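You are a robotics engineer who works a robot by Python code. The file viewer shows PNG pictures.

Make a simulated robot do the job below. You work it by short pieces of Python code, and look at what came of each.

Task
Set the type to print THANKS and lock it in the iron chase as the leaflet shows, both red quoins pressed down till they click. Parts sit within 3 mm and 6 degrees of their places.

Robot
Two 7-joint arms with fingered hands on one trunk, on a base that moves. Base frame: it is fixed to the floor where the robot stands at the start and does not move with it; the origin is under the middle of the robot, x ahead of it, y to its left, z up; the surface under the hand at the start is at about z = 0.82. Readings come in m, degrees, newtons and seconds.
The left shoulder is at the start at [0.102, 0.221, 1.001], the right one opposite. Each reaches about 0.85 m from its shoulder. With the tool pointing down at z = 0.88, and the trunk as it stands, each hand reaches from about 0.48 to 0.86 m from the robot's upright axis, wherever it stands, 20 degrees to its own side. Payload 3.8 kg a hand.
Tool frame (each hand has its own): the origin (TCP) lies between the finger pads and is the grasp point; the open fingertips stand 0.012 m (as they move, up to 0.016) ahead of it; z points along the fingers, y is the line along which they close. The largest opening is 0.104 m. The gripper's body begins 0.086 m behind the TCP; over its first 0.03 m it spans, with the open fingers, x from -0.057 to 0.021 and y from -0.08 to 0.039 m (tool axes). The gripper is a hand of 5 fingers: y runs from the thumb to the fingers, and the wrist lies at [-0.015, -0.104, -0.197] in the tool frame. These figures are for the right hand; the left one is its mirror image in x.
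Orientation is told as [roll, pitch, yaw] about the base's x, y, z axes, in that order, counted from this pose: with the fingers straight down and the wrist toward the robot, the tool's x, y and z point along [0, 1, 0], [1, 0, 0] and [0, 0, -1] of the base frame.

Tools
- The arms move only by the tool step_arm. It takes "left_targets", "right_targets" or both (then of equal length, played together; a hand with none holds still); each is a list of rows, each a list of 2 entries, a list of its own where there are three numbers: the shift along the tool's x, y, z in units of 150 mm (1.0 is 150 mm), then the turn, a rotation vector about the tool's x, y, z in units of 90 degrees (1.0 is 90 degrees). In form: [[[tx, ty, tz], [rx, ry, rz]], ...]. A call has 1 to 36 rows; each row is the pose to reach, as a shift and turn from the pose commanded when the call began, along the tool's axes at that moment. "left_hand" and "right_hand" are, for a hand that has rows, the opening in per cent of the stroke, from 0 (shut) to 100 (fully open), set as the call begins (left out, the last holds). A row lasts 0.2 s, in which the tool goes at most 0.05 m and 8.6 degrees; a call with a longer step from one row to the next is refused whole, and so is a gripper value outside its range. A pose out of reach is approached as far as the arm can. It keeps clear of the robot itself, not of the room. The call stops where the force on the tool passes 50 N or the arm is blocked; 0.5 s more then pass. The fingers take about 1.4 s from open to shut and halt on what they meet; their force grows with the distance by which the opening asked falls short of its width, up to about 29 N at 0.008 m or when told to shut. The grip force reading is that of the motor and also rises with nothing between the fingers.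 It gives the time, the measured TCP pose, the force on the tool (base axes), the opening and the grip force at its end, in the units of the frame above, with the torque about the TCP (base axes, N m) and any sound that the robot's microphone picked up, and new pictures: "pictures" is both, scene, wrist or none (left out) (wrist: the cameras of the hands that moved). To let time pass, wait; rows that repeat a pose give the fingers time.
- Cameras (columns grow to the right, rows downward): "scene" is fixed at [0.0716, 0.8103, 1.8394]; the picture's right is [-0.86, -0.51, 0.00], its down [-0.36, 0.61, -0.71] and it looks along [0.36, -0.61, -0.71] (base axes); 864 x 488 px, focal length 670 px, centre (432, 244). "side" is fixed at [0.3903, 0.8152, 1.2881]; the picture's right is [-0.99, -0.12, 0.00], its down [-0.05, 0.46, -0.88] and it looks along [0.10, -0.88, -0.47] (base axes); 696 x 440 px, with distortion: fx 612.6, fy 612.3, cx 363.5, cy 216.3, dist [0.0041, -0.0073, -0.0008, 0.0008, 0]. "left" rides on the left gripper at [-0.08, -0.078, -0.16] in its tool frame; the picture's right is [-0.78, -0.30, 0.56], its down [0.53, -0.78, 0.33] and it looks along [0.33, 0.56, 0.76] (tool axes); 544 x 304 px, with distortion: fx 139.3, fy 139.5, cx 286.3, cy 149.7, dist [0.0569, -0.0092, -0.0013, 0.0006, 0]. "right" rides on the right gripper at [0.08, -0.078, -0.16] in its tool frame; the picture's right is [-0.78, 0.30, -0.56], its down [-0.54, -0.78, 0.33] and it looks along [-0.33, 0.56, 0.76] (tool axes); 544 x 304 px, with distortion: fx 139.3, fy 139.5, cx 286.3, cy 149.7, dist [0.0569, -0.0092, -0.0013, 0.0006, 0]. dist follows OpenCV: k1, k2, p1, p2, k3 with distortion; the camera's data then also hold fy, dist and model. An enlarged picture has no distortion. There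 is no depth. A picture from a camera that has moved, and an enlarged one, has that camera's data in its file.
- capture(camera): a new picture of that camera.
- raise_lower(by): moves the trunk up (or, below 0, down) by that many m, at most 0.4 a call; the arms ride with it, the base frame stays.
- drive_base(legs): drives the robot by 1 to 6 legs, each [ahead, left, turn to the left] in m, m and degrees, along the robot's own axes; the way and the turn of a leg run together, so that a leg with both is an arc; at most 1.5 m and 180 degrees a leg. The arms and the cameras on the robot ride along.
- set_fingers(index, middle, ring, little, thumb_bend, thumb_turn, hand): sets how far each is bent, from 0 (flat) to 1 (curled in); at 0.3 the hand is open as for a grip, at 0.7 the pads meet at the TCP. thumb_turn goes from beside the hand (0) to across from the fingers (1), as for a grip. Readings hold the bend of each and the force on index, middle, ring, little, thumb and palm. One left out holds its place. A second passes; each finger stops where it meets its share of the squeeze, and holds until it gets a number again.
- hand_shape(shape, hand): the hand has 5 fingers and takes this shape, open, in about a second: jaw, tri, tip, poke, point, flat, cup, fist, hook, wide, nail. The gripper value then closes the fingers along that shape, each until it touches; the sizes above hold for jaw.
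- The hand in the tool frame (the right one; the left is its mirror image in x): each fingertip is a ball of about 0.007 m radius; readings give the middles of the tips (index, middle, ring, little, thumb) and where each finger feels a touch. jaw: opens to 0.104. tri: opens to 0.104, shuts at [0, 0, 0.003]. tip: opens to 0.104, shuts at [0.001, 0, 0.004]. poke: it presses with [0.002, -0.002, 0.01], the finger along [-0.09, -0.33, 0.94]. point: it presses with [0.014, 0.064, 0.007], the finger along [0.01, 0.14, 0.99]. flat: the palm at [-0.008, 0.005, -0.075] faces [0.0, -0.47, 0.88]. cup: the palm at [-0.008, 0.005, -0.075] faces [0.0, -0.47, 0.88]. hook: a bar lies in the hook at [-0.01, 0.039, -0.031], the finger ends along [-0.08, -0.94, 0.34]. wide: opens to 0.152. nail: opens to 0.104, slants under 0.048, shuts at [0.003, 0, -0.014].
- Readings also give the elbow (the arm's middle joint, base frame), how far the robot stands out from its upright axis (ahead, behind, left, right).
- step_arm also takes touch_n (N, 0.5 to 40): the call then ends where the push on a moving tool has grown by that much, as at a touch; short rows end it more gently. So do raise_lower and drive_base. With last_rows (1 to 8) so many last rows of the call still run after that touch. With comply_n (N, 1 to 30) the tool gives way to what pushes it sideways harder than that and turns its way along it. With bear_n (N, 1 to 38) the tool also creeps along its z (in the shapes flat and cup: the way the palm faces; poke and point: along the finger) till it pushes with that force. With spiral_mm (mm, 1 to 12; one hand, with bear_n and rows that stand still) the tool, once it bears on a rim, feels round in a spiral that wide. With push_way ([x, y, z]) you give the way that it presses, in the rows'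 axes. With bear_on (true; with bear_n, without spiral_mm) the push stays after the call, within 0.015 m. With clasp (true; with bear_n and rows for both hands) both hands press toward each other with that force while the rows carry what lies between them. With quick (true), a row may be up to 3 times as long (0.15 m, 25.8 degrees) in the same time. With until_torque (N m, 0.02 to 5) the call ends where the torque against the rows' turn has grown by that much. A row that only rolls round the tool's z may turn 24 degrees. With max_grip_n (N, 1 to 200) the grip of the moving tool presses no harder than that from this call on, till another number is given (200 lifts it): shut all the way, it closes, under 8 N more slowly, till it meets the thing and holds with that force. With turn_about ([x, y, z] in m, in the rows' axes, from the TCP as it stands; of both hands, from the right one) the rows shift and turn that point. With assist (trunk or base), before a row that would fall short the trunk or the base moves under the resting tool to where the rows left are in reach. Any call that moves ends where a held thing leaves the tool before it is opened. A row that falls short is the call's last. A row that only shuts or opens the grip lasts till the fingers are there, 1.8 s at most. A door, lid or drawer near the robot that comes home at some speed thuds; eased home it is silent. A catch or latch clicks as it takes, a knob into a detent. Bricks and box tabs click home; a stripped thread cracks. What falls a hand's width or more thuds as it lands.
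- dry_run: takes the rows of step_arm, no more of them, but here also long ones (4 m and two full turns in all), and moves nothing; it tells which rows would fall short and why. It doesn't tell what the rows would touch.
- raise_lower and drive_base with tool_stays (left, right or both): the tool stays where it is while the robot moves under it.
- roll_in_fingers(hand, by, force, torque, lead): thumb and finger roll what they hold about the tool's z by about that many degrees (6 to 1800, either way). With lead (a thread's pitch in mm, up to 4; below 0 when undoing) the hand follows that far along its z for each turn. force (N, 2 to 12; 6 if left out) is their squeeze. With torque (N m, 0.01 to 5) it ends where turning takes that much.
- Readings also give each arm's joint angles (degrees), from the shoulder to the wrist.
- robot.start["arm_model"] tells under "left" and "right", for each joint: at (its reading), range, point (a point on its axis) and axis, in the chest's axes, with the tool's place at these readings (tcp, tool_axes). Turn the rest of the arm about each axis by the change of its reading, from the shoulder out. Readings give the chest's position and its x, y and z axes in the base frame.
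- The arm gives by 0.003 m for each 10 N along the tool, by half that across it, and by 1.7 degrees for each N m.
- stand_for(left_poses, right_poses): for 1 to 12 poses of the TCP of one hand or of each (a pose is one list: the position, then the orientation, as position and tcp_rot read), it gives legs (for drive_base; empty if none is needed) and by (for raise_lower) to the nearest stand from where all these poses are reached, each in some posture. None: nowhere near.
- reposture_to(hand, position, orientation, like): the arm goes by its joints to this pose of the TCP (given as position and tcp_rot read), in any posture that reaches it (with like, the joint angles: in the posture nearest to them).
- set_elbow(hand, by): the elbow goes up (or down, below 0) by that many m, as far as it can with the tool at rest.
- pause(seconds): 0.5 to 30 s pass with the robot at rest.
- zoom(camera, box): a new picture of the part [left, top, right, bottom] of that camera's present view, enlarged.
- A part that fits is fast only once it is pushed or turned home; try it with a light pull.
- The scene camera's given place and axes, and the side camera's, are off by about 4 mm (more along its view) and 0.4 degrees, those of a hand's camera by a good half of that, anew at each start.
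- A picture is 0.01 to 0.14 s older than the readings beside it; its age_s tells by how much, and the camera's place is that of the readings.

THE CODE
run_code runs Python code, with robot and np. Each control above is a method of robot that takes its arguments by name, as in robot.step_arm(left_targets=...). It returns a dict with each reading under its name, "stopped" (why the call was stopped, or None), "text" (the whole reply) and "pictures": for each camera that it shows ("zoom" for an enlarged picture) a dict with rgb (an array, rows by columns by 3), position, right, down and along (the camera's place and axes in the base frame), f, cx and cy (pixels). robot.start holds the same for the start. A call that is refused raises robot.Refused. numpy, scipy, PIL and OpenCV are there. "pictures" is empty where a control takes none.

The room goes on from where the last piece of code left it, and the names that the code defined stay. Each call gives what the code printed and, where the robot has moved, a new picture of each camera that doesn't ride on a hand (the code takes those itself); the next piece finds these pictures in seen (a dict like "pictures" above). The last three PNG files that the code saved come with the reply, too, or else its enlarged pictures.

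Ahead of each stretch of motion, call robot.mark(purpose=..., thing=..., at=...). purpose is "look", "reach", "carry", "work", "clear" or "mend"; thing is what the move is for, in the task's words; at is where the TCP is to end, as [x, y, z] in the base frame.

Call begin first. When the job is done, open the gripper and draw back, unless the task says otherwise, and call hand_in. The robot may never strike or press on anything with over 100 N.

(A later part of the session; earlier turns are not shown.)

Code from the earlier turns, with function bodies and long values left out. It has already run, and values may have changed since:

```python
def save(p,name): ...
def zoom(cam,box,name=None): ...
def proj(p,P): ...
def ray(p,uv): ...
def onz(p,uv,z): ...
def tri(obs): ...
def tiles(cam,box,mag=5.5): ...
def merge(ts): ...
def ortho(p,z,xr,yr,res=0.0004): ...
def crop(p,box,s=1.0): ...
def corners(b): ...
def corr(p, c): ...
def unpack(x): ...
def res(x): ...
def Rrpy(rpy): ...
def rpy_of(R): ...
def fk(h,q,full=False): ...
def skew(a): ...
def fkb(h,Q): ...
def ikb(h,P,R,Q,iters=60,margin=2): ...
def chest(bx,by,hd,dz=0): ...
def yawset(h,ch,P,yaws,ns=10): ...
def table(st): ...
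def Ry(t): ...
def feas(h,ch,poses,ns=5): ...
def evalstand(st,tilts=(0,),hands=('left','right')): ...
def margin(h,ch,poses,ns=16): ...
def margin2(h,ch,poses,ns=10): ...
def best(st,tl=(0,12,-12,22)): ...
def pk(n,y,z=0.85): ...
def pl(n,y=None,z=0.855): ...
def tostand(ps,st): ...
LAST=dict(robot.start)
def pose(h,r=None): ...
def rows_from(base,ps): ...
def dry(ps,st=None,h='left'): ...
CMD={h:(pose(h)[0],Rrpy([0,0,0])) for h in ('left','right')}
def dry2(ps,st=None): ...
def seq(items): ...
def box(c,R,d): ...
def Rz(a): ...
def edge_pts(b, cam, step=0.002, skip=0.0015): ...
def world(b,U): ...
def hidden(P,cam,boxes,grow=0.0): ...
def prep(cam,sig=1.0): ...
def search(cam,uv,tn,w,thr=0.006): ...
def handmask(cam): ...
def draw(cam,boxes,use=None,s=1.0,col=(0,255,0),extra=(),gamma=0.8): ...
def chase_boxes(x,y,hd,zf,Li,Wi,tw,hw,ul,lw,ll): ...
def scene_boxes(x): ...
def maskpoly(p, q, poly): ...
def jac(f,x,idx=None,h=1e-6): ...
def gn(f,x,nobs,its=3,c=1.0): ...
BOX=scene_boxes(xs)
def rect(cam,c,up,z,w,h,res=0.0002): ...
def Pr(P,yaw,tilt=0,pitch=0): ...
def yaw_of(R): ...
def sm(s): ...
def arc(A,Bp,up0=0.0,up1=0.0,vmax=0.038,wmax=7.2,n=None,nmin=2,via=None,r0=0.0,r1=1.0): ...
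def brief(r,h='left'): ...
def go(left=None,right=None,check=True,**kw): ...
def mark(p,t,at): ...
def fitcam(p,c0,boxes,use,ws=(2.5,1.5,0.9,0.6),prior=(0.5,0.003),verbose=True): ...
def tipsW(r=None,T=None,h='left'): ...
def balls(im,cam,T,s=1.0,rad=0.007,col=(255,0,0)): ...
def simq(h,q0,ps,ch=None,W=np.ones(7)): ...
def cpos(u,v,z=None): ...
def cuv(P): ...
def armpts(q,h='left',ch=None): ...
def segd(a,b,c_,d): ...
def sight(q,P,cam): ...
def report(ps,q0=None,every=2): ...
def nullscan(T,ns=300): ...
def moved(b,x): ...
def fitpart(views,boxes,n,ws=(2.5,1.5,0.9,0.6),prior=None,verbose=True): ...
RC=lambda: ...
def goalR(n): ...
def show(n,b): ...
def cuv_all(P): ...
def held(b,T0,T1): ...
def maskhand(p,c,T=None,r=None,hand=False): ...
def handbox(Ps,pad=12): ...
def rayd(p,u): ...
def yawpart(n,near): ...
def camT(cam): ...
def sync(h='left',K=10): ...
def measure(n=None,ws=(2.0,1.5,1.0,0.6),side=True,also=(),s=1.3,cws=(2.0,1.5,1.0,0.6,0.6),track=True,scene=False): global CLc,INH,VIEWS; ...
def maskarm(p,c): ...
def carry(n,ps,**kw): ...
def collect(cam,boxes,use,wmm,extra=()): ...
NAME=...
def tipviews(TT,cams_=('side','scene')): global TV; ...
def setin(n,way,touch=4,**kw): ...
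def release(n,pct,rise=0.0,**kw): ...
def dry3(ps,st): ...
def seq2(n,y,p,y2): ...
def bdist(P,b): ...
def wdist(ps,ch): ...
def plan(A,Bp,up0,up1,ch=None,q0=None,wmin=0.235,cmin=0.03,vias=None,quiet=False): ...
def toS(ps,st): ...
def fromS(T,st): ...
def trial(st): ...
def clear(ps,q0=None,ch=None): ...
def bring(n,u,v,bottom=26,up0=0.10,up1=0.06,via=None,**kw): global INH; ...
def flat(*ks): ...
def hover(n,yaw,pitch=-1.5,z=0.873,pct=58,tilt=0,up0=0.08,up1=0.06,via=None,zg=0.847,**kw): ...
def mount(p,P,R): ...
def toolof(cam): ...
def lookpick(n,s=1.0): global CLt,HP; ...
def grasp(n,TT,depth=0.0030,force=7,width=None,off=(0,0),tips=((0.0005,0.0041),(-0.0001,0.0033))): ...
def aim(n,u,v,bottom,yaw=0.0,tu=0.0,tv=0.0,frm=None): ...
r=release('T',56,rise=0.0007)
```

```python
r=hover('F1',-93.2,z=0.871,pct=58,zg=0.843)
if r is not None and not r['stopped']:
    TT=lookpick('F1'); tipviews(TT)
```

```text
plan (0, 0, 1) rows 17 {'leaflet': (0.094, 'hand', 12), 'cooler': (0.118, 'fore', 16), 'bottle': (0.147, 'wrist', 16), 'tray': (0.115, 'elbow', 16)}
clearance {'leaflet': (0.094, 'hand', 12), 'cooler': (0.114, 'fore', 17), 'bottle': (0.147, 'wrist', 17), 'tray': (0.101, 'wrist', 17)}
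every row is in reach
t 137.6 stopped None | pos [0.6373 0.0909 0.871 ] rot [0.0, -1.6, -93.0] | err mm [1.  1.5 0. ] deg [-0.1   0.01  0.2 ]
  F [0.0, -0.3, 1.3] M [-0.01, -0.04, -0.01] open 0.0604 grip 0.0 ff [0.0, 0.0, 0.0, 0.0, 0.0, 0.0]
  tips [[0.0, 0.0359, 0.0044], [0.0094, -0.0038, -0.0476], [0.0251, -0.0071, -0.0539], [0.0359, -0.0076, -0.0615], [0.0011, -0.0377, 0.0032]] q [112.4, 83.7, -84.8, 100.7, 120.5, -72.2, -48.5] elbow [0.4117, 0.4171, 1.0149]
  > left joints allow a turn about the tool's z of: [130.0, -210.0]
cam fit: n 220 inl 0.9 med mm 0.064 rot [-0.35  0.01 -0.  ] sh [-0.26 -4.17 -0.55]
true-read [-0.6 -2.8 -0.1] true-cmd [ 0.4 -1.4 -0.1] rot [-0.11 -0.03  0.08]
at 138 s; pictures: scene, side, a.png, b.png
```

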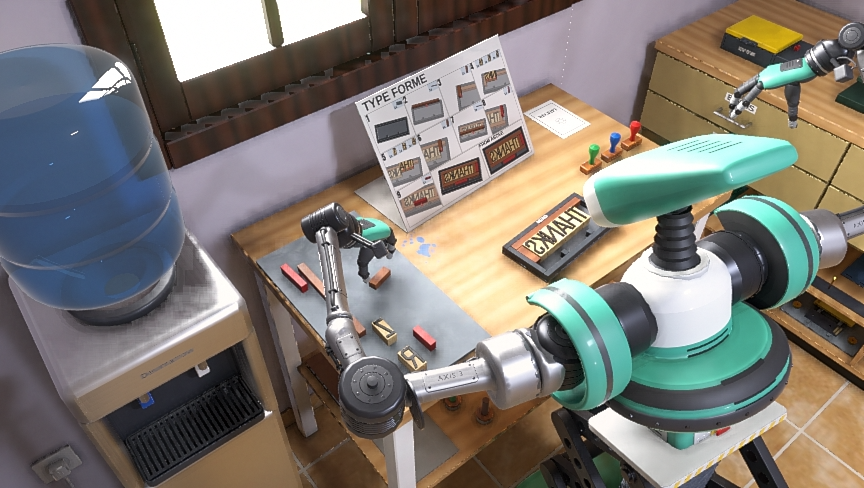

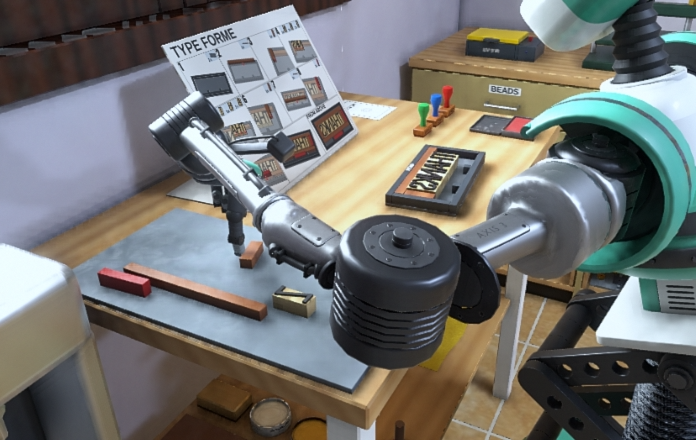

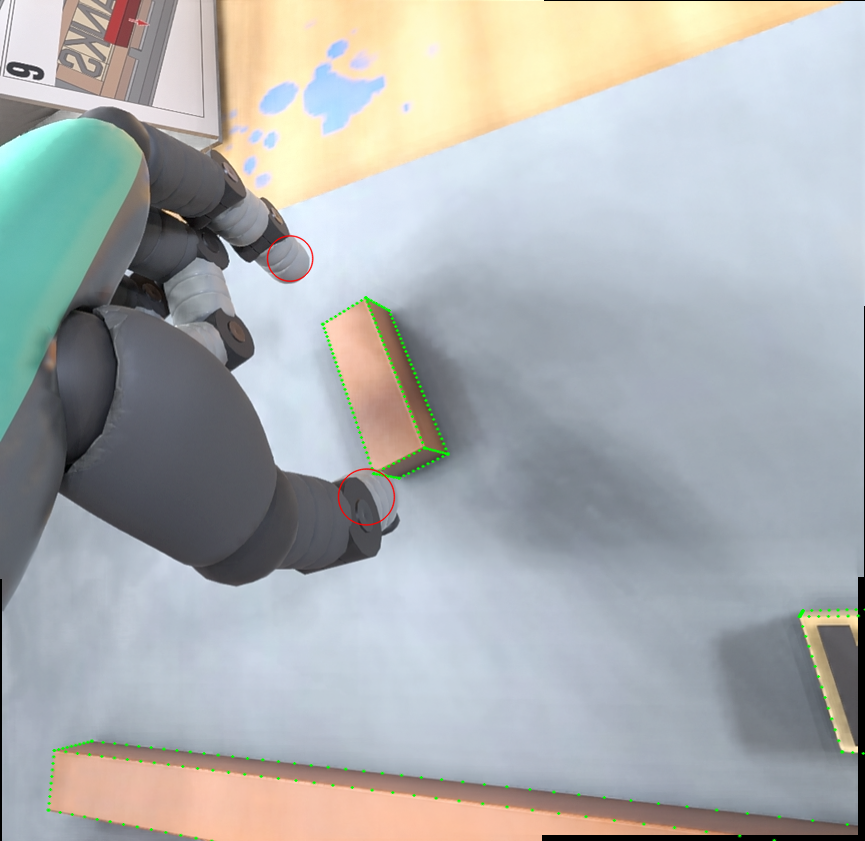

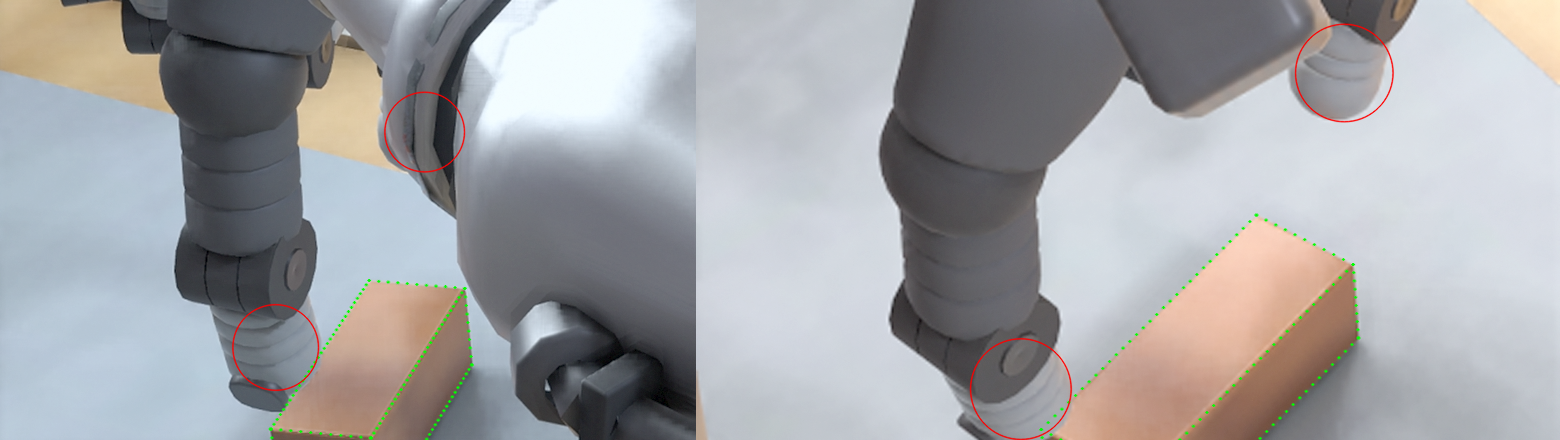

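```python
r=grasp('F1',TT)
if r is not None:
    print(rpy_of(aim('F1',89,4,27)[1]))
    r=bring('F1',89,4.5,27)
    if r is not None: measure('F1',ws=(4,3,2,1.2,0.7),cws=(3,2,1.5,1,0.6),also=['T'])
```

```text
descent [ -0.6   0.9 -27.1]
t 138.7 stopped None | pos [0.6365 0.0908 0.8421] rot [-0.2, -1.5, -93.4] | err mm [ 0.8  0.4 -1.8] deg [ 0.01  0.2  -0.21]
  F [0.2, 0.0, 0.1] M [0.03, -0.01, 0.01] open 0.0604 grip 0.0 ff [0.1, 0.1, 0.0, 0.0, 0.0, 0.0]
  tips [[0.0, 0.0359, 0.0044], [0.0094, -0.0038, -0.0476], [0.0251, -0.0071, -0.0539], [0.0359, -0.0076, -0.0615], [0.0011, -0.0377, 0.0032]] q [109.3, 84.6, -86.0, 101.6, 120.3, -68.9, -51.2] elbow [0.4103, 0.417, 1.0121]
  > left joints allow a turn about the tool's z of: [130.0, -200.0]
t 140.0 stopped None | pos [0.6365 0.0907 0.8426] rot [-0.1, -1.5, -93.4] | err mm [ 0.8  0.3 -1.3] deg [ 0.01  0.1  -0.2 ]
  F [-0.2, -0.1, 0.9] M [0.0, 0.04, 0.0] open 0.0451 grip 7.2 ff [6.4, 0.1, 0.1, 0.0, 6.4, 0.0]
  tips [[-0.0006, 0.0286, 0.0034], [0.0089, -0.004, -0.051], [0.0254, -0.0079, -0.0594], [0.0366, -0.0084, -0.0643], [0.0, -0.0318, 0.0032]] q [109.4, 84.6, -86.0, 101.6, 120.3, -68.9, -51.2] elbow [0.4085, 0.4152, 1.0089]
  > left_touch: [[-0.0003, 0.0252, 0.0037], -, -, -, [-0.0003, -0.0264, 0.0031]]
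  > left joints allow a turn about the tool's z of: [130.0, -200.0]
[ -0.      -1.5    -14.3279]
plan (0, 0, 1) rows 18 {'leaflet': (0.092, 'hand', 4), 'cooler': (0.114, 'fore', 0), 'bottle': (0.146, 'wrist', 0), 'tray': (0.108, 'wrist', 0)}
t 144.1 stopped None | pos [ 0.3514 -0.3072  0.869 ] rot [-0.2, -1.3, -14.3] | err mm [-2.2 -1.3 -1.9] deg [-0.14  0.24  0.02]
  F [0.0, 0.5, 0.4] M [-0.05, 0.01, 0.02] open 0.0447 grip 6.8 ff [6.3, 0.0, 0.0, 0.0, 6.4, 0.0]
  tips [[-0.0006, 0.0286, 0.0034], [0.0088, -0.0016, -0.0598], [0.0251, -0.0047, -0.066], [0.0363, -0.0051, -0.0709], [-0.001, -0.0326, 0.0026]] q [126.4, -5.2, -92.9, 95.0, 72.1, -99.9, 112.9] elbow [0.432, 0.0081, 1.0896]
  > left_touch: [[-0.0006, 0.025, 0.0046], -, -, -, [0.0002, -0.0264, 0.0035]]
  > left joints allow a turn about the tool's z of: [200.0, -50.0]
cam inliers 288 rot [-0.29  0.02 -0.  ] sh [-0.41 -3.66 -2.84]
F1 fit n [90, 27] inl 0.77 med 0.077 sd [0.58 0.48 0.29 0.17 0.09 0.12]
F1 u 91.30 v 2.99 bottom 26.26 | turn about u,v,z [-1.07  0.01  0.47] | base u 82.35..100.25 v -22.41..28.10 z 25.8..26.7
T fit n [1, 25] inl 0.85 med 0.031 sd [0.11 0.11 1.2  0.21 1.09 0.29]
T u 65.48 v 7.36 bottom -0.08 | turn about u,v,z [-0.  -0.   0.9] | base u 52.59..78.37 v -18.03..32.75 z -0.1..-0.1
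at 144 s; pictures: scene, side, a.png, b.png
```

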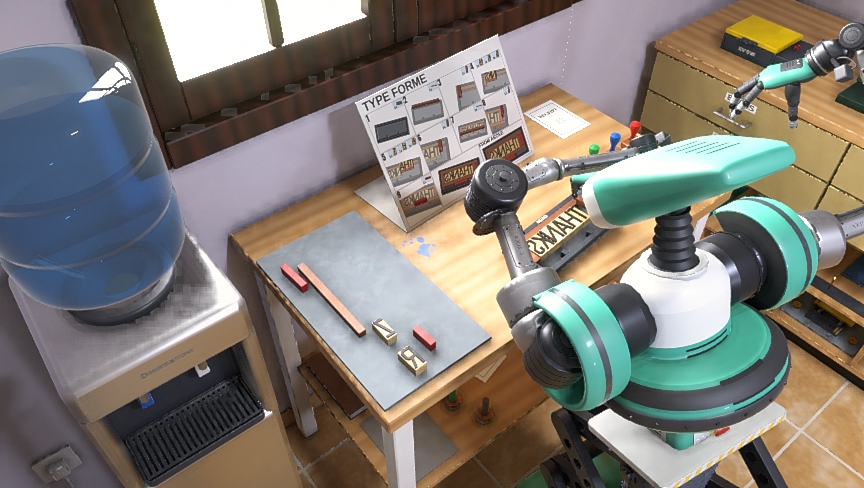

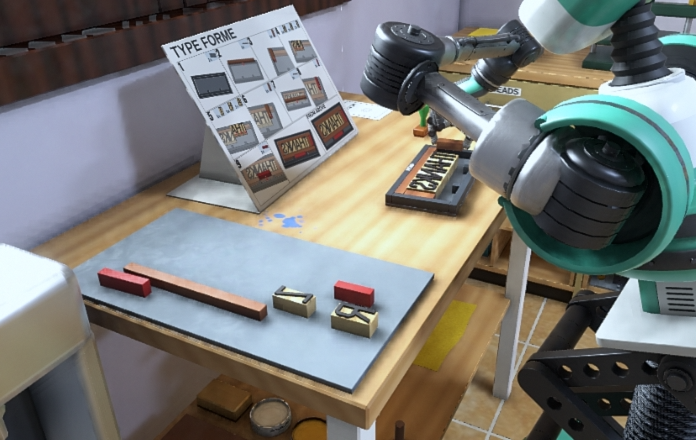

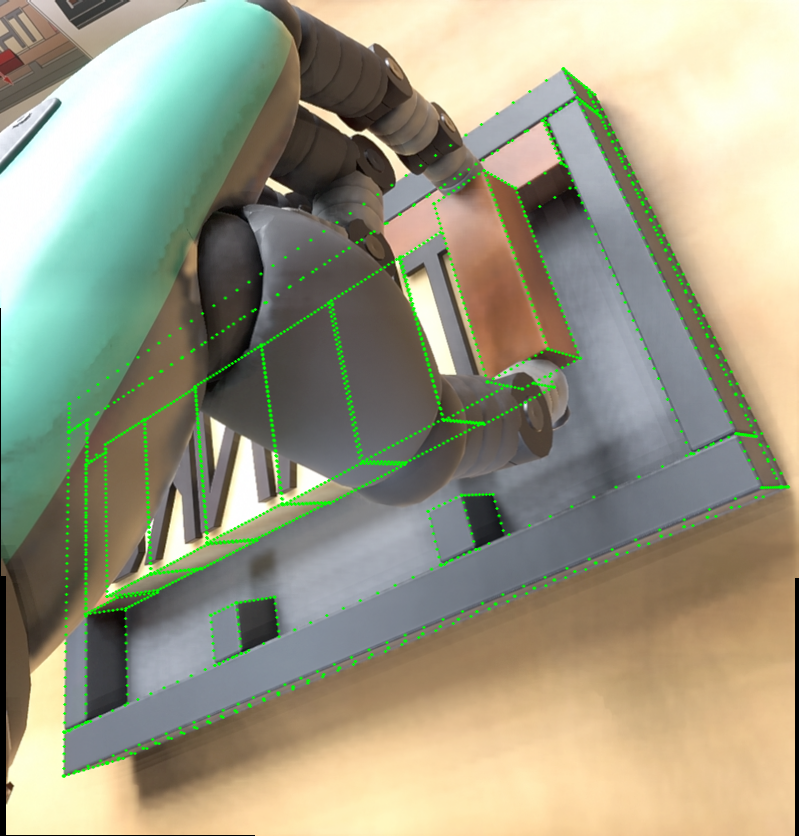

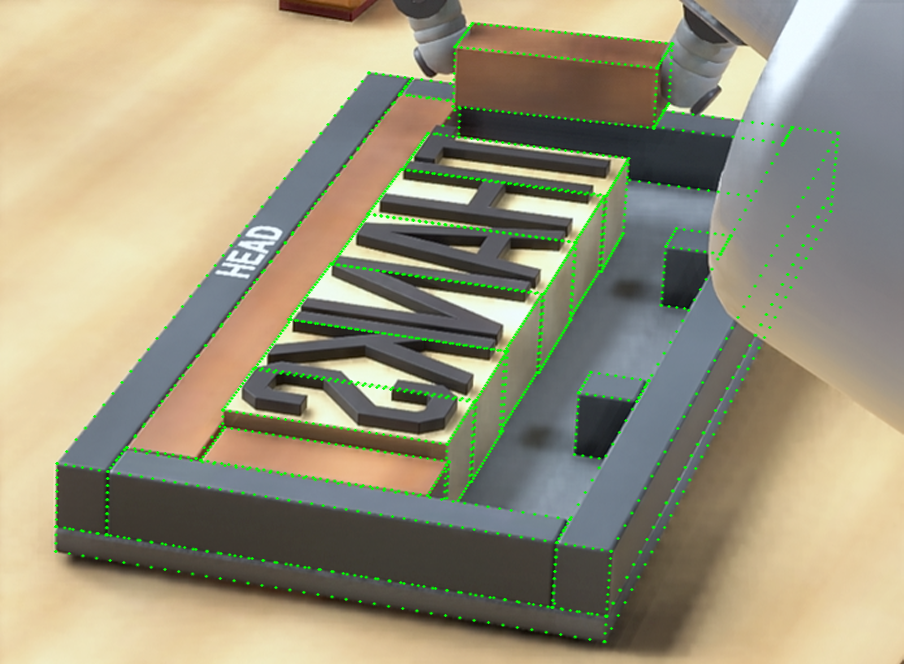

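```python
flat('T')
r=setin('F1',[(89.2,4.6,23),(88.2,6.0,17),(86.7,6.8,13.4),(86.3,8.0,12.2)],also=['T'])
```

```text
t 145.4 stopped None | pos [ 0.3593 -0.3025  0.8559] rot [-0.1, -2.2, -14.8] | err mm [-0.2 -0.3 -0.9] deg [ 0.    0.39 -0.01]
  F [-1.3, -0.9, 1.1] M [0.01, 0.01, 0.02] open 0.0447 grip 6.7 ff [6.0, 0.0, 0.0, 0.1, 7.4, 0.0]
  tips [[-0.0002, 0.0277, 0.0045], [0.0088, -0.0016, -0.0598], [0.0251, -0.0047, -0.066], [0.0363, -0.0051, -0.0709], [-0.001, -0.0326, 0.0026]] q [125.4, -4.1, -94.6, 97.0, 70.0, -98.8, 113.7] elbow [0.4354, 0.0143, 1.0855]
  > left_touch: [[-0.0008, 0.0242, 0.0038], -, -, -, [-0.0013, -0.0274, 0.0031]]
  > left joints allow a turn about the tool's z of: [200.0, -60.0]
cam inliers 295 rot [-0.18  0.03 -0.08] sh [ 0.1  -2.52 -2.04]
F1 u 86.05 v 8.47 bottom 11.97 | turn about u,v,z [-0.1   0.02 -0.05] | base u 77.28..94.81 v -16.74..33.65 z 11.9..12.0
F1 fit n [87, 28] inl 0.83 med 0.118 sd [0.52 0.67 0.33 0.2  0.09 0.15]
F1 u 86.32 v 7.92 bottom 11.97 | turn about u,v,z [ 0.46 -0.49 -0.05] | base u 77.62..95.16 v -17.21..33.18 z 11.7..12.2
T fit n [25] inl 0.76 med 0.134 sd [0.11 0.11 1.45 0.38 1.72 0.29]
T u 65.80 v 7.43 bottom -0.07 | turn about u,v,z [ 0.   -0.    0.98] | base u 52.87..78.73 v -17.98..32.84 z -0.1..-0.1
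at 145 s; pictures: scene, side, a.png, b.png
```

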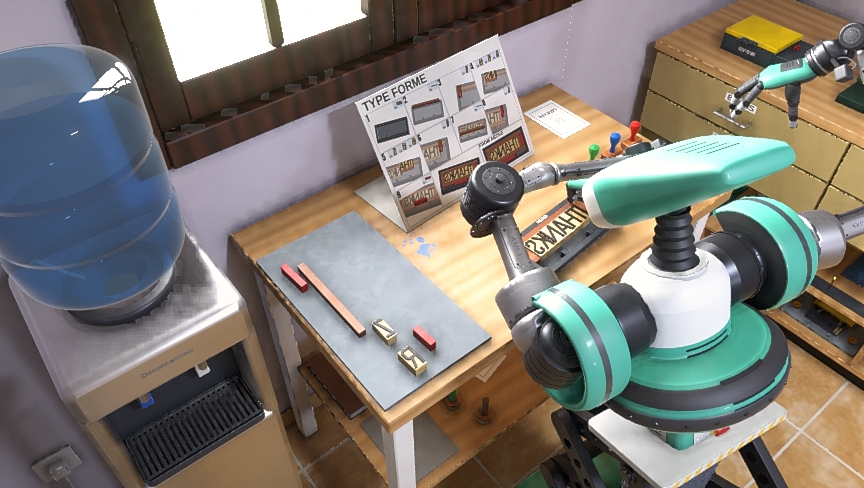

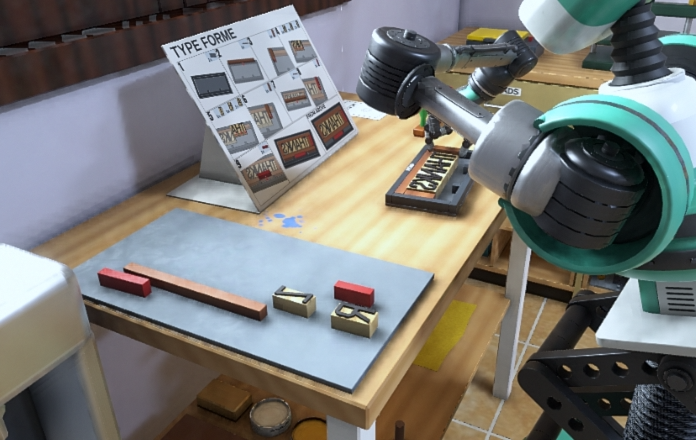

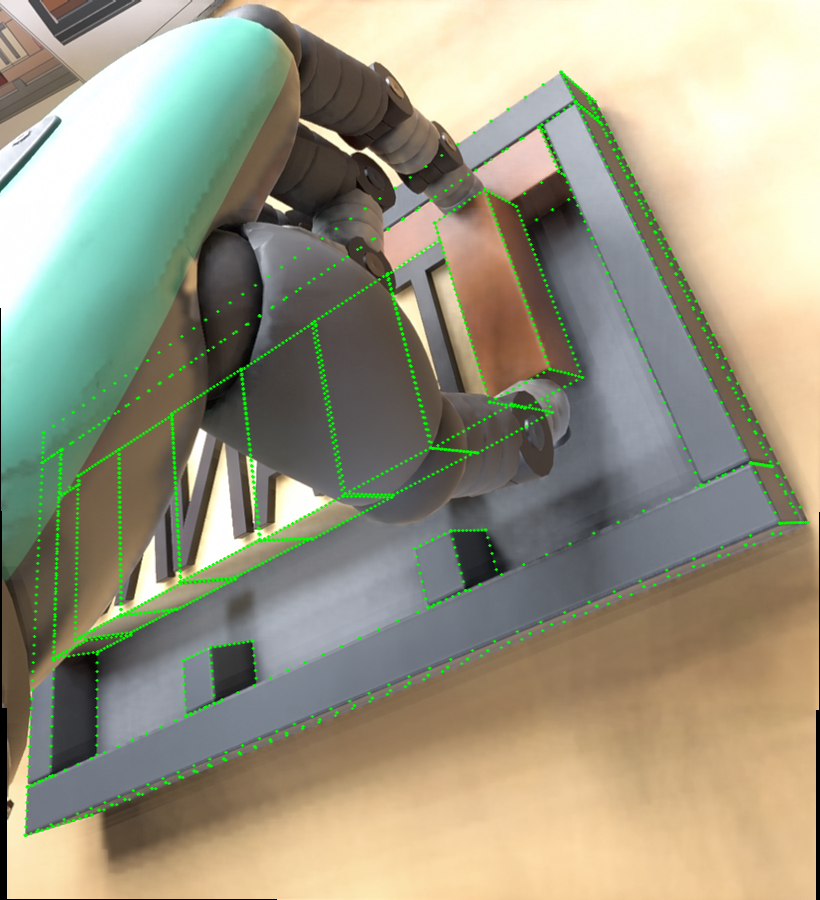

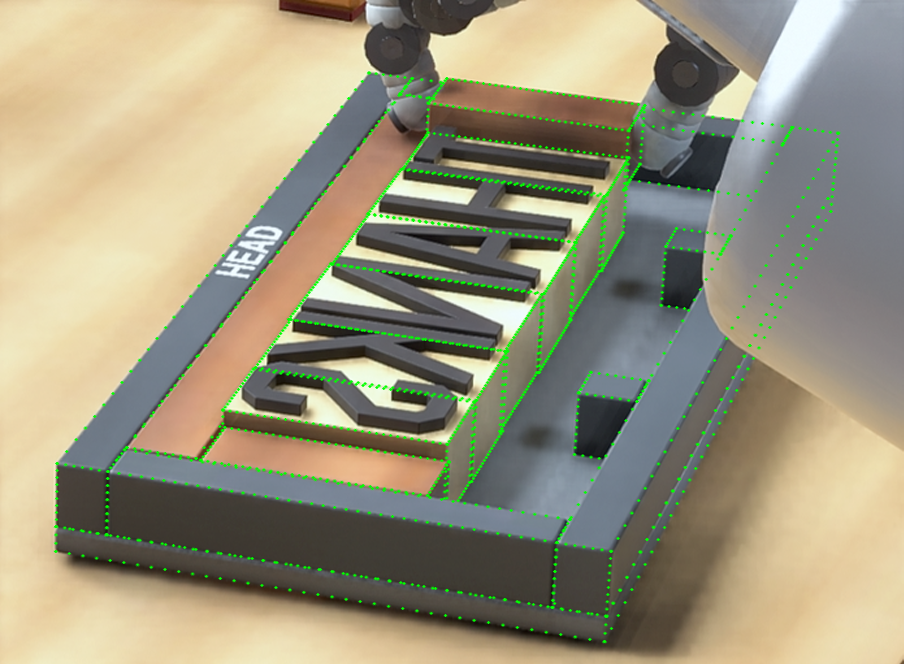

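```python
r=release('F1',56,rise=0.0007); flat('F1')
```

```text
t 147.1 stopped None | pos [ 0.3586 -0.3022  0.8574] rot [-0.1, -2.2, -14.8] | err mm [-0.9  0.  -0.1] deg [ 0.    0.39 -0.01]
  F [0.6, 0.0, -0.8] M [-0.01, 0.0, 0.01] open 0.059 grip 0.1 ff [0.0, 0.0, 0.0, 0.1, 0.0, 0.0]
  tips [[0.0006, 0.0355, 0.0035], [0.0095, -0.0043, -0.0465], [0.0248, -0.0062, -0.0562], [0.0368, -0.0085, -0.0632], [-0.0007, -0.0389, 0.0034]] q [125.4, -4.1, -94.5, 97.0, 70.1, -99.0, 113.7] elbow [0.4354, 0.0143, 1.0855]
  > left joints allow a turn about the tool's z of: [200.0, -60.0]
cam inliers 283 rot [-0.22 -0.08 -0.15] sh [ 1.72 -3.97 -1.86]
F1 fit n [87, 22] inl 0.9 med 0.054 sd [0.11 0.11 0.26 0.14 0.08 0.12]
F1 u 86.85 v 7.50 bottom -0.09 | turn about u,v,z [-0.01  0.01 -0.04] | base u 78.09..95.62 v -17.69..32.69 z -0.1..-0.1
at 147 s; pictures: scene, side, a.png, b.png
```

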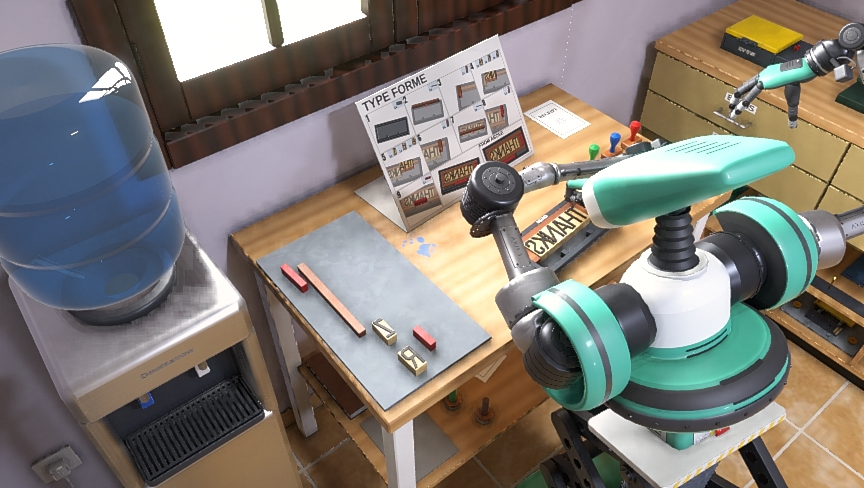

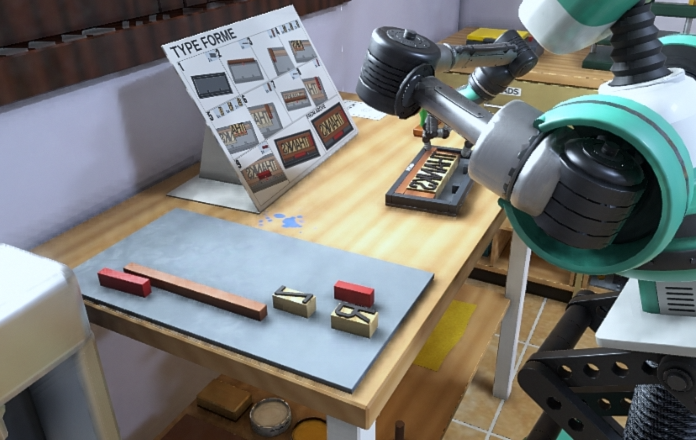

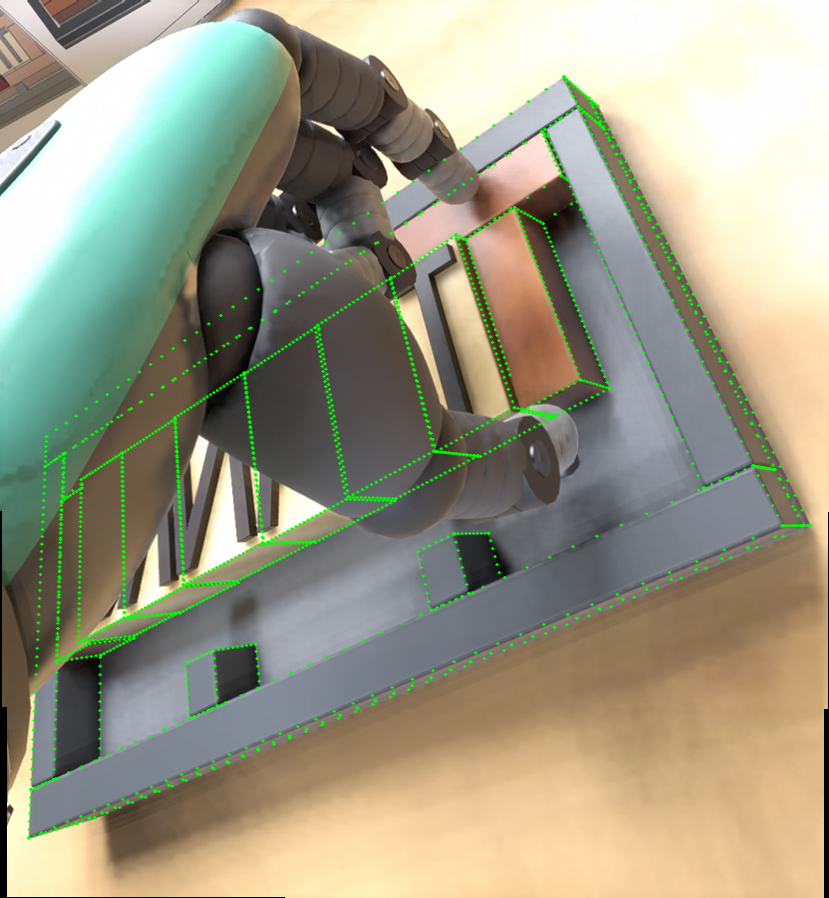

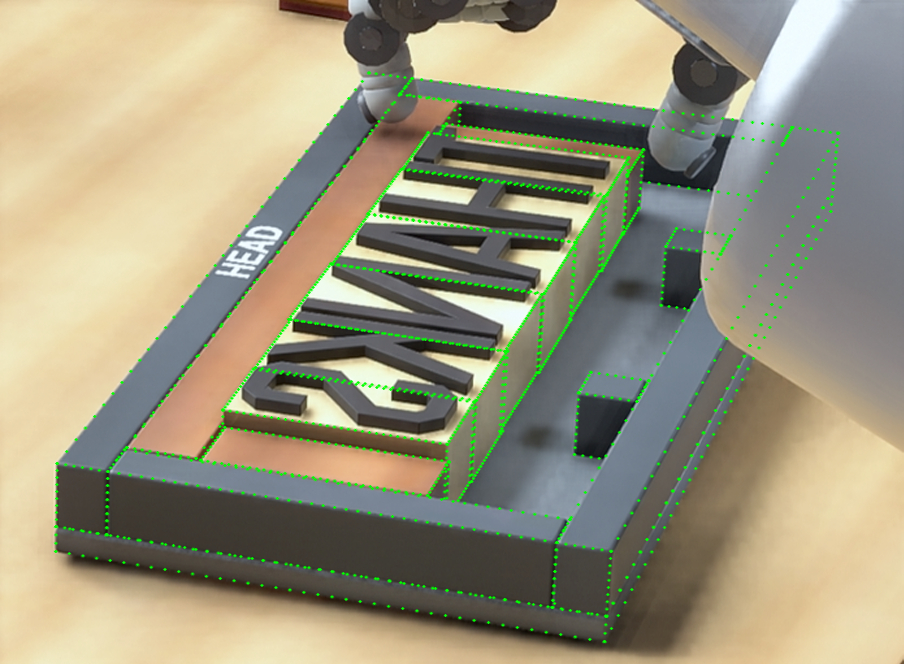

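```python
r=hover('B1',70.1,pitch=-4,z=0.878,pct=100,zg=0.844)
if r is not None and not r['stopped']:
    r=robot.hand_shape(shape='tri',hand='left'); LAST.update(r); brief(r)
    TT=lookpick('B1'); tipviews(TT)
```

```text
plan (0, 0, 1) rows 20 {'leaflet': (0.113, 'hand', 15), 'cooler': (0.115, 'hand', 19), 'bottle': (0.17, 'hand', 18), 'tray': (0.133, 'wrist', 19)}
clearance {'leaflet': (0.113, 'hand', 15), 'cooler': (0.115, 'hand', 19), 'bottle': (0.17, 'hand', 18), 'tray': (0.099, 'wrist', 20)}
every row is in reach
t 151.8 stopped None | pos [0.69   0.1856 0.8784] rot [-0.1, -4.0, 70.1] | err mm [0.9 0.9 0.4] deg [-0.03 -0.09 -0.01]
  F [-1.0, 0.4, -0.3] M [0.0, -0.01, -0.02] open 0.097 grip 0.1 ff [0.0, 0.0, 0.1, 0.0, 0.0, 0.0]
  tips [[0.0, 0.0566, 0.0039], [0.0095, -0.0043, -0.0465], [0.0237, -0.0068, -0.0556], [0.0361, -0.0085, -0.062], [0.0, -0.0593, 0.0016]] q [146.7, 64.8, -126.4, 102.4, 72.7, -112.3, 126.2] elbow [0.4529, 0.3522, 1.0821]
  > left joints allow a turn about the tool's z of: [250.0, -60.0]
t 153.2 stopped None | pos [0.6901 0.1854 0.8786] rot [0.0, -3.9, 70.4] | err mm [1.  0.7 0.6] deg [-0.09  0.03  0.3 ]
  F [-0.2, 1.1, 0.2] M [0.02, -0.02, 0.02] open 0.0964 grip 0.0 ff [0.0, 0.0, 0.1, 0.1, 0.1, 0.1]
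  tips [[-0.0079, 0.0591, 0.0036], [0.0093, 0.0548, 0.0032], [0.0237, -0.0068, -0.0556], [0.0361, -0.0085, -0.062], [0.0, -0.0593, 0.0016]] q [146.6, 64.7, -126.4, 102.2, 72.8, -112.4, 126.4] elbow [0.453, 0.3547, 1.0837]
cam fit: n 350 inl 0.91 med mm 0.061 rot [-0.47  0.12  0.06] sh [ 2.1  -4.18 -1.76]
true-read [ 1.3 -0.6  0.1] true-cmd [2.3 0.1 0.7] rot [-0.19  0.16  0.07]
at 153 s; pictures: scene, side, a.png, b.png
```

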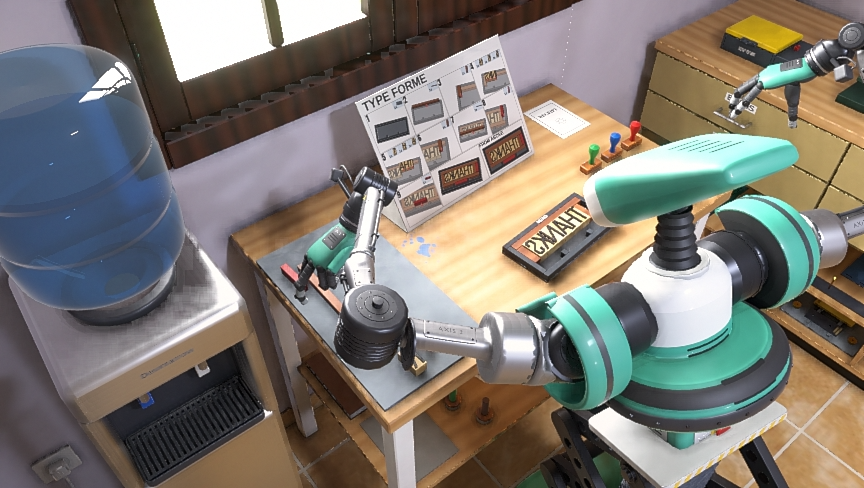

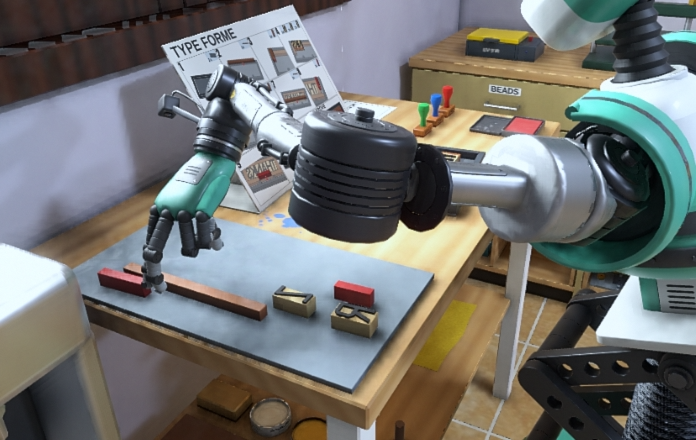

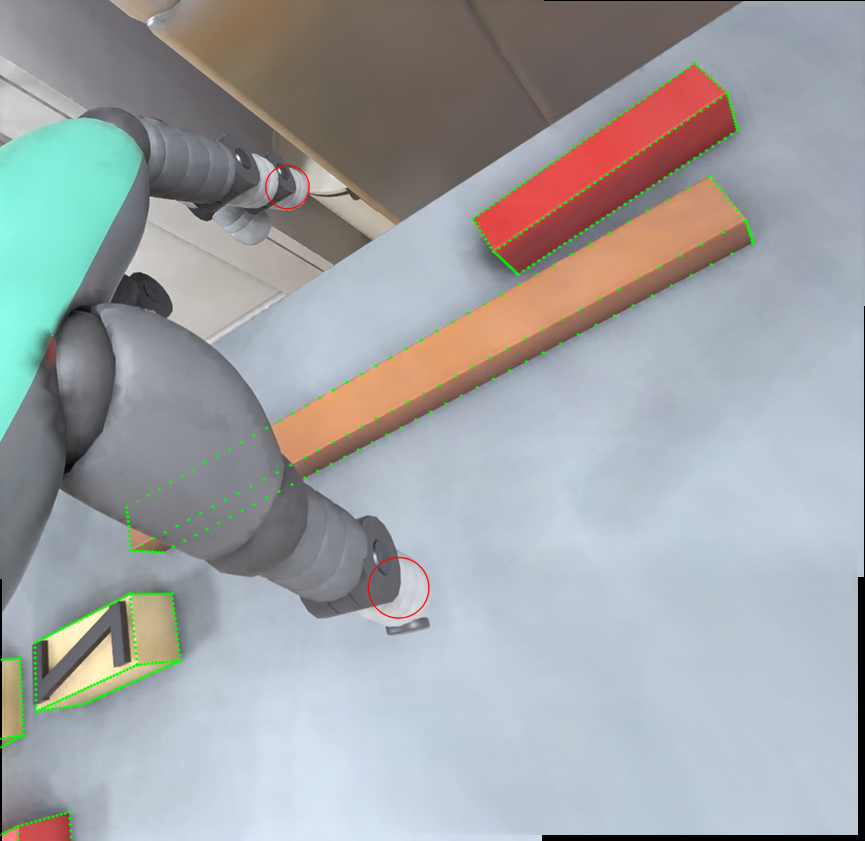

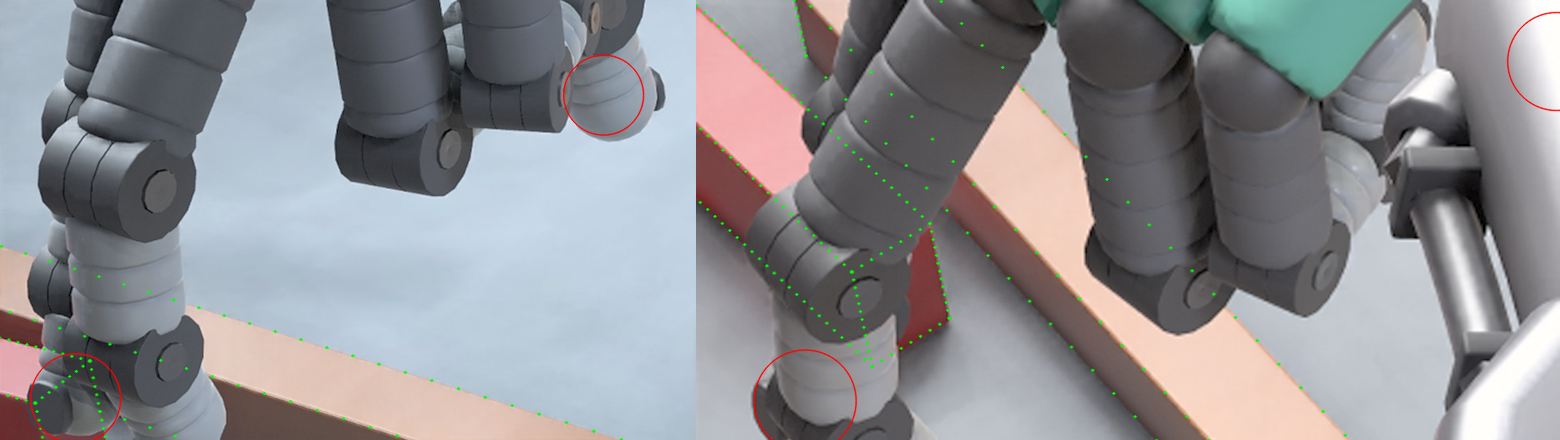

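```python
def grasp2(n,TT,pct,depth=0.0025,force=8,width=0.0157,off=(0,0),tips=((0.0007,0.0043),(0,0.003)),rows=5):
    P,R=TT; b=BOX[n]; w=width
    ti=P+R@[tips[0][0],w/2+0.0055,tips[0][1]]; th=P+R@[tips[1][0],-w/2-0.0066,tips[1][1]]; mid=(ti+th)/2
    d=np.r_[b[0][:2]+off-mid[:2],b[0][2]+b[2][2]/2-depth-max(ti[2],th[2])]; print('descent',(d*1000).round(1))
    g=(CMD['left'][0]+d,CMD['left'][1])
    mark('reach',NAME[n],g[0]); r=go(arc(CMD['left'],g,n=rows),left_hand=pct)
    if r is None or r['stopped']: return None
    return r
r=grasp2('B1',TT,30,rows=6)
TT=lookpick('B1'); tipviews(TT)
print(tipsW(T=TT)[[0,1,4]].round(4), 'bar top',BOX['B1'][0][2]+BOX['B1'][2][2]/2)
```

```text
descent [ -1.8   0.  -34.3]
t 154.9 stopped None | pos [0.6868 0.1845 0.843 ] rot [0.0, -3.9, 70.4] | err mm [-0.5 -0.2 -0.7] deg [-0.09  0.03  0.3 ]
  F [-0.3, 0.1, -1.0] M [0.01, 0.01, 0.01] open 0.0332 grip 2.6 ff [0.1, 0.0, 0.0, 0.0, 0.1, 0.0]
  tips [[-0.0086, 0.0226, 0.0038], [0.0092, 0.0231, 0.004], [0.0249, -0.0057, -0.0559], [0.0361, -0.0085, -0.062], [0.0008, -0.0241, 0.0033]] q [142.6, 65.4, -126.9, 103.7, 71.3, -109.6, 129.5] elbow [0.4566, 0.3544, 1.0738]
  > left joints allow a turn about the tool's z of: [280.0, -60.0]
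cam fit: n 285 inl 0.91 med mm 0.079 rot [-0.51  0.12 -0.03] sh [ 0.68 -3.81 -1.93]
true-read [ 2.  -0.5  1. ] true-cmd [ 1.5 -0.7  0.3] rot [-0.14  0.11  0.06]
[[0.7047 0.2025 0.8417]
 [0.6881 0.209  0.8416]
 [0.68   0.1618 0.8391]] bar top 0.843566832057562
at 155 s; pictures: scene, side, a.png, b.png
```

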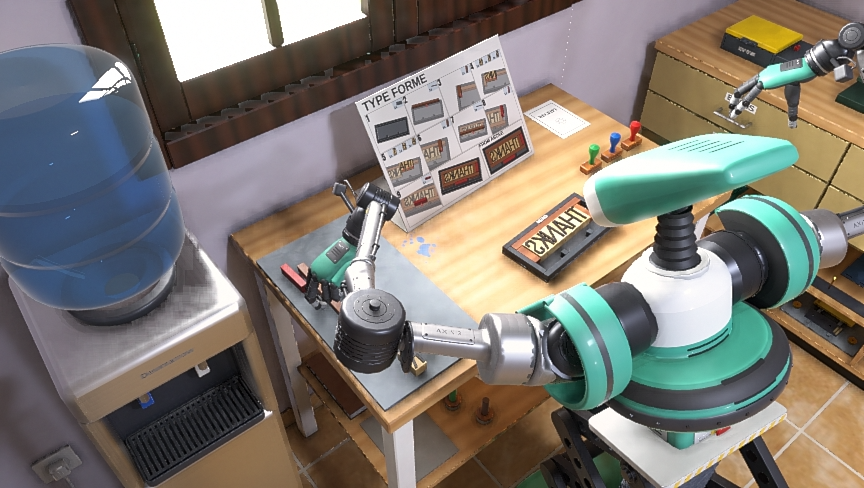

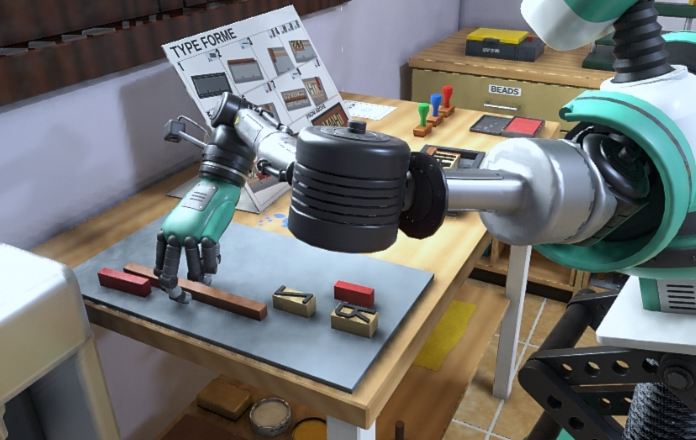

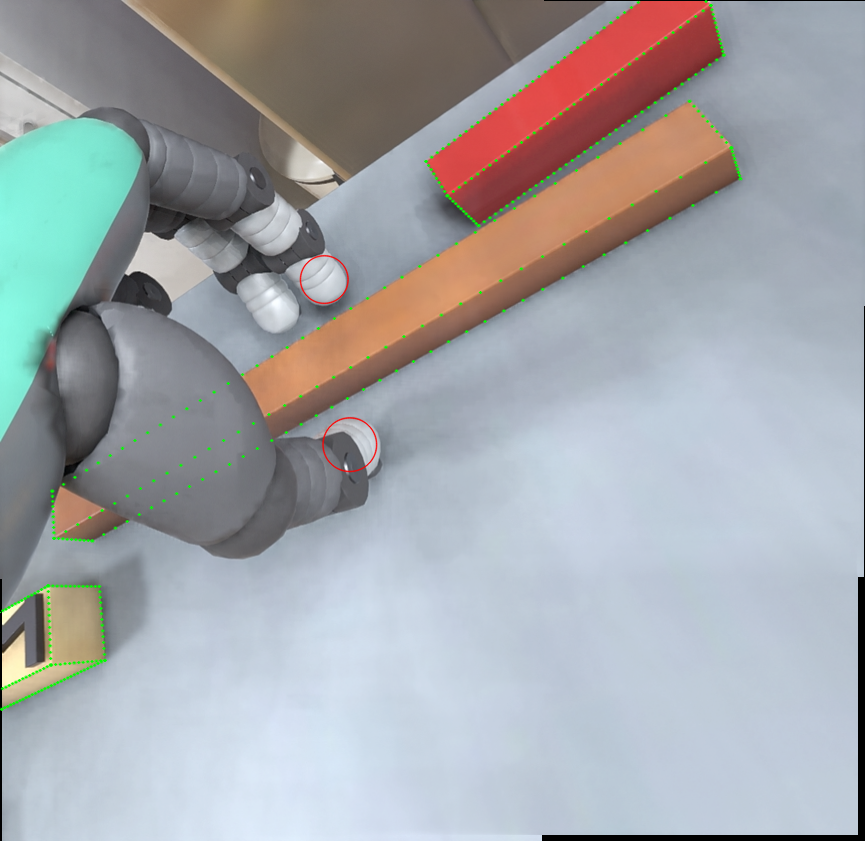

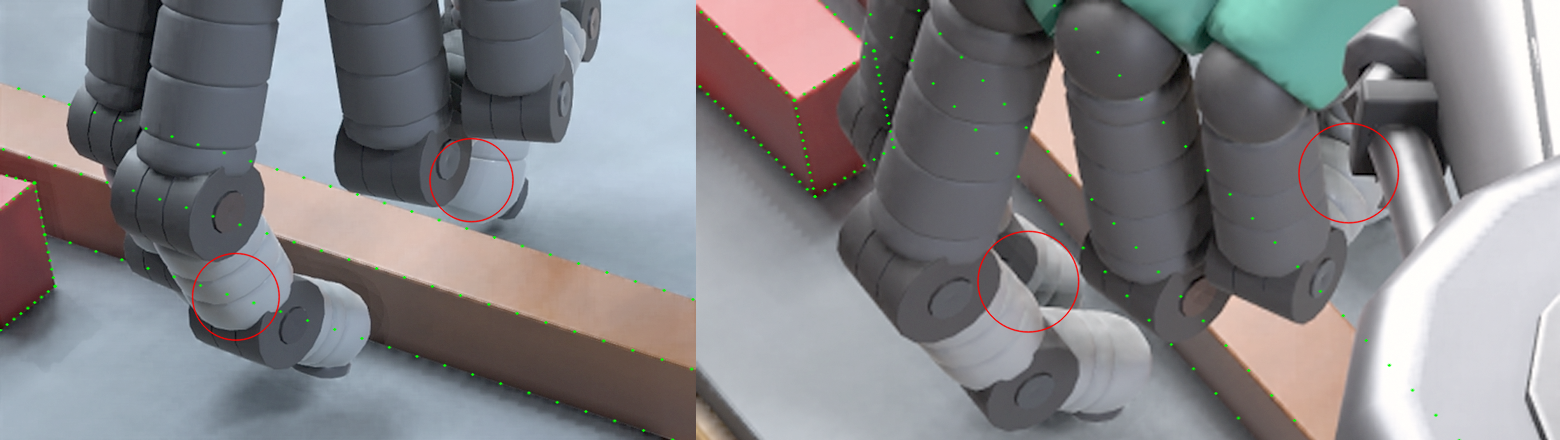

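```python
r=go([CMD['left']],left_hand=0,max_grip_n=9)
TT=lookpick('B1'); tipviews(TT)
print(tipsW(T=TT)[[0,1,4]].round(4))
print(rpy_of(aim('B1',0,-27,30)[1]), rpy_of(aim('B1',0,-27,30,tv=2.5)[1]))
t=aim('B1',0,-27,30,tv=2.5); show('B1 goal',held(BOX['B1'],CMD['left'],t)); print(RC())
```

```text
t 156.2 stopped None | pos [0.6868 0.1845 0.8432] rot [0.0, -3.9, 70.4] | err mm [-0.5 -0.2 -0.5] deg [-0.09  0.03  0.3 ]
  F [-0.1, 0.2, 0.4] M [0.01, 0.03, -0.01] open 0.0125 grip 9.4 ff [2.5, 1.1, 0.1, 0.0, 3.6, 0.1]
  tips [[-0.0091, 0.0108, 0.004], [0.0091, 0.0128, 0.0035], [0.0256, -0.0069, -0.056], [0.0358, -0.0086, -0.062], [0.0002, -0.0152, 0.0034]] q [142.7, 65.4, -126.9, 103.6, 71.3, -109.6, 129.4] elbow [0.4566, 0.3544, 1.0738]
  > left_touch: [[-0.009, 0.0057, 0.0034], [0.0095, 0.0066, 0.0026], -, -, [-0.0002, -0.01, 0.0029]]
  > left joints allow a turn about the tool's z of: [280.0, -60.0]
cam fit: n 229 inl 0.83 med mm 0.091 rot [-0.53  0.09 -0.03] sh [ 0.75 -3.99 -1.89]
true-read [ 2.1 -0.4  1. ] true-cmd [ 1.6 -0.6  0.5] rot [-0.15  0.14  0.1 ]
[[0.7012 0.1914 0.8409]
 [0.6848 0.1994 0.8416]
 [0.6837 0.1701 0.8398]]
[  0.      -4.     -14.2817] [  2.5061  -3.9962 -14.4564]
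B1 goal u 0.00 v -27.00 bottom 30.00 | turn about u,v,z [ -1.96   1.96 -89.98] | base u -111.92..111.24 v -34.75..-19.25 z 25.1..34.9
[[-0.2467  0.9691  0.    ]
 [-0.9691 -0.2467 -0.    ]
 [-0.      0.      1.    ]]
at 156 s; pictures: scene, side, a.png, b.png
```

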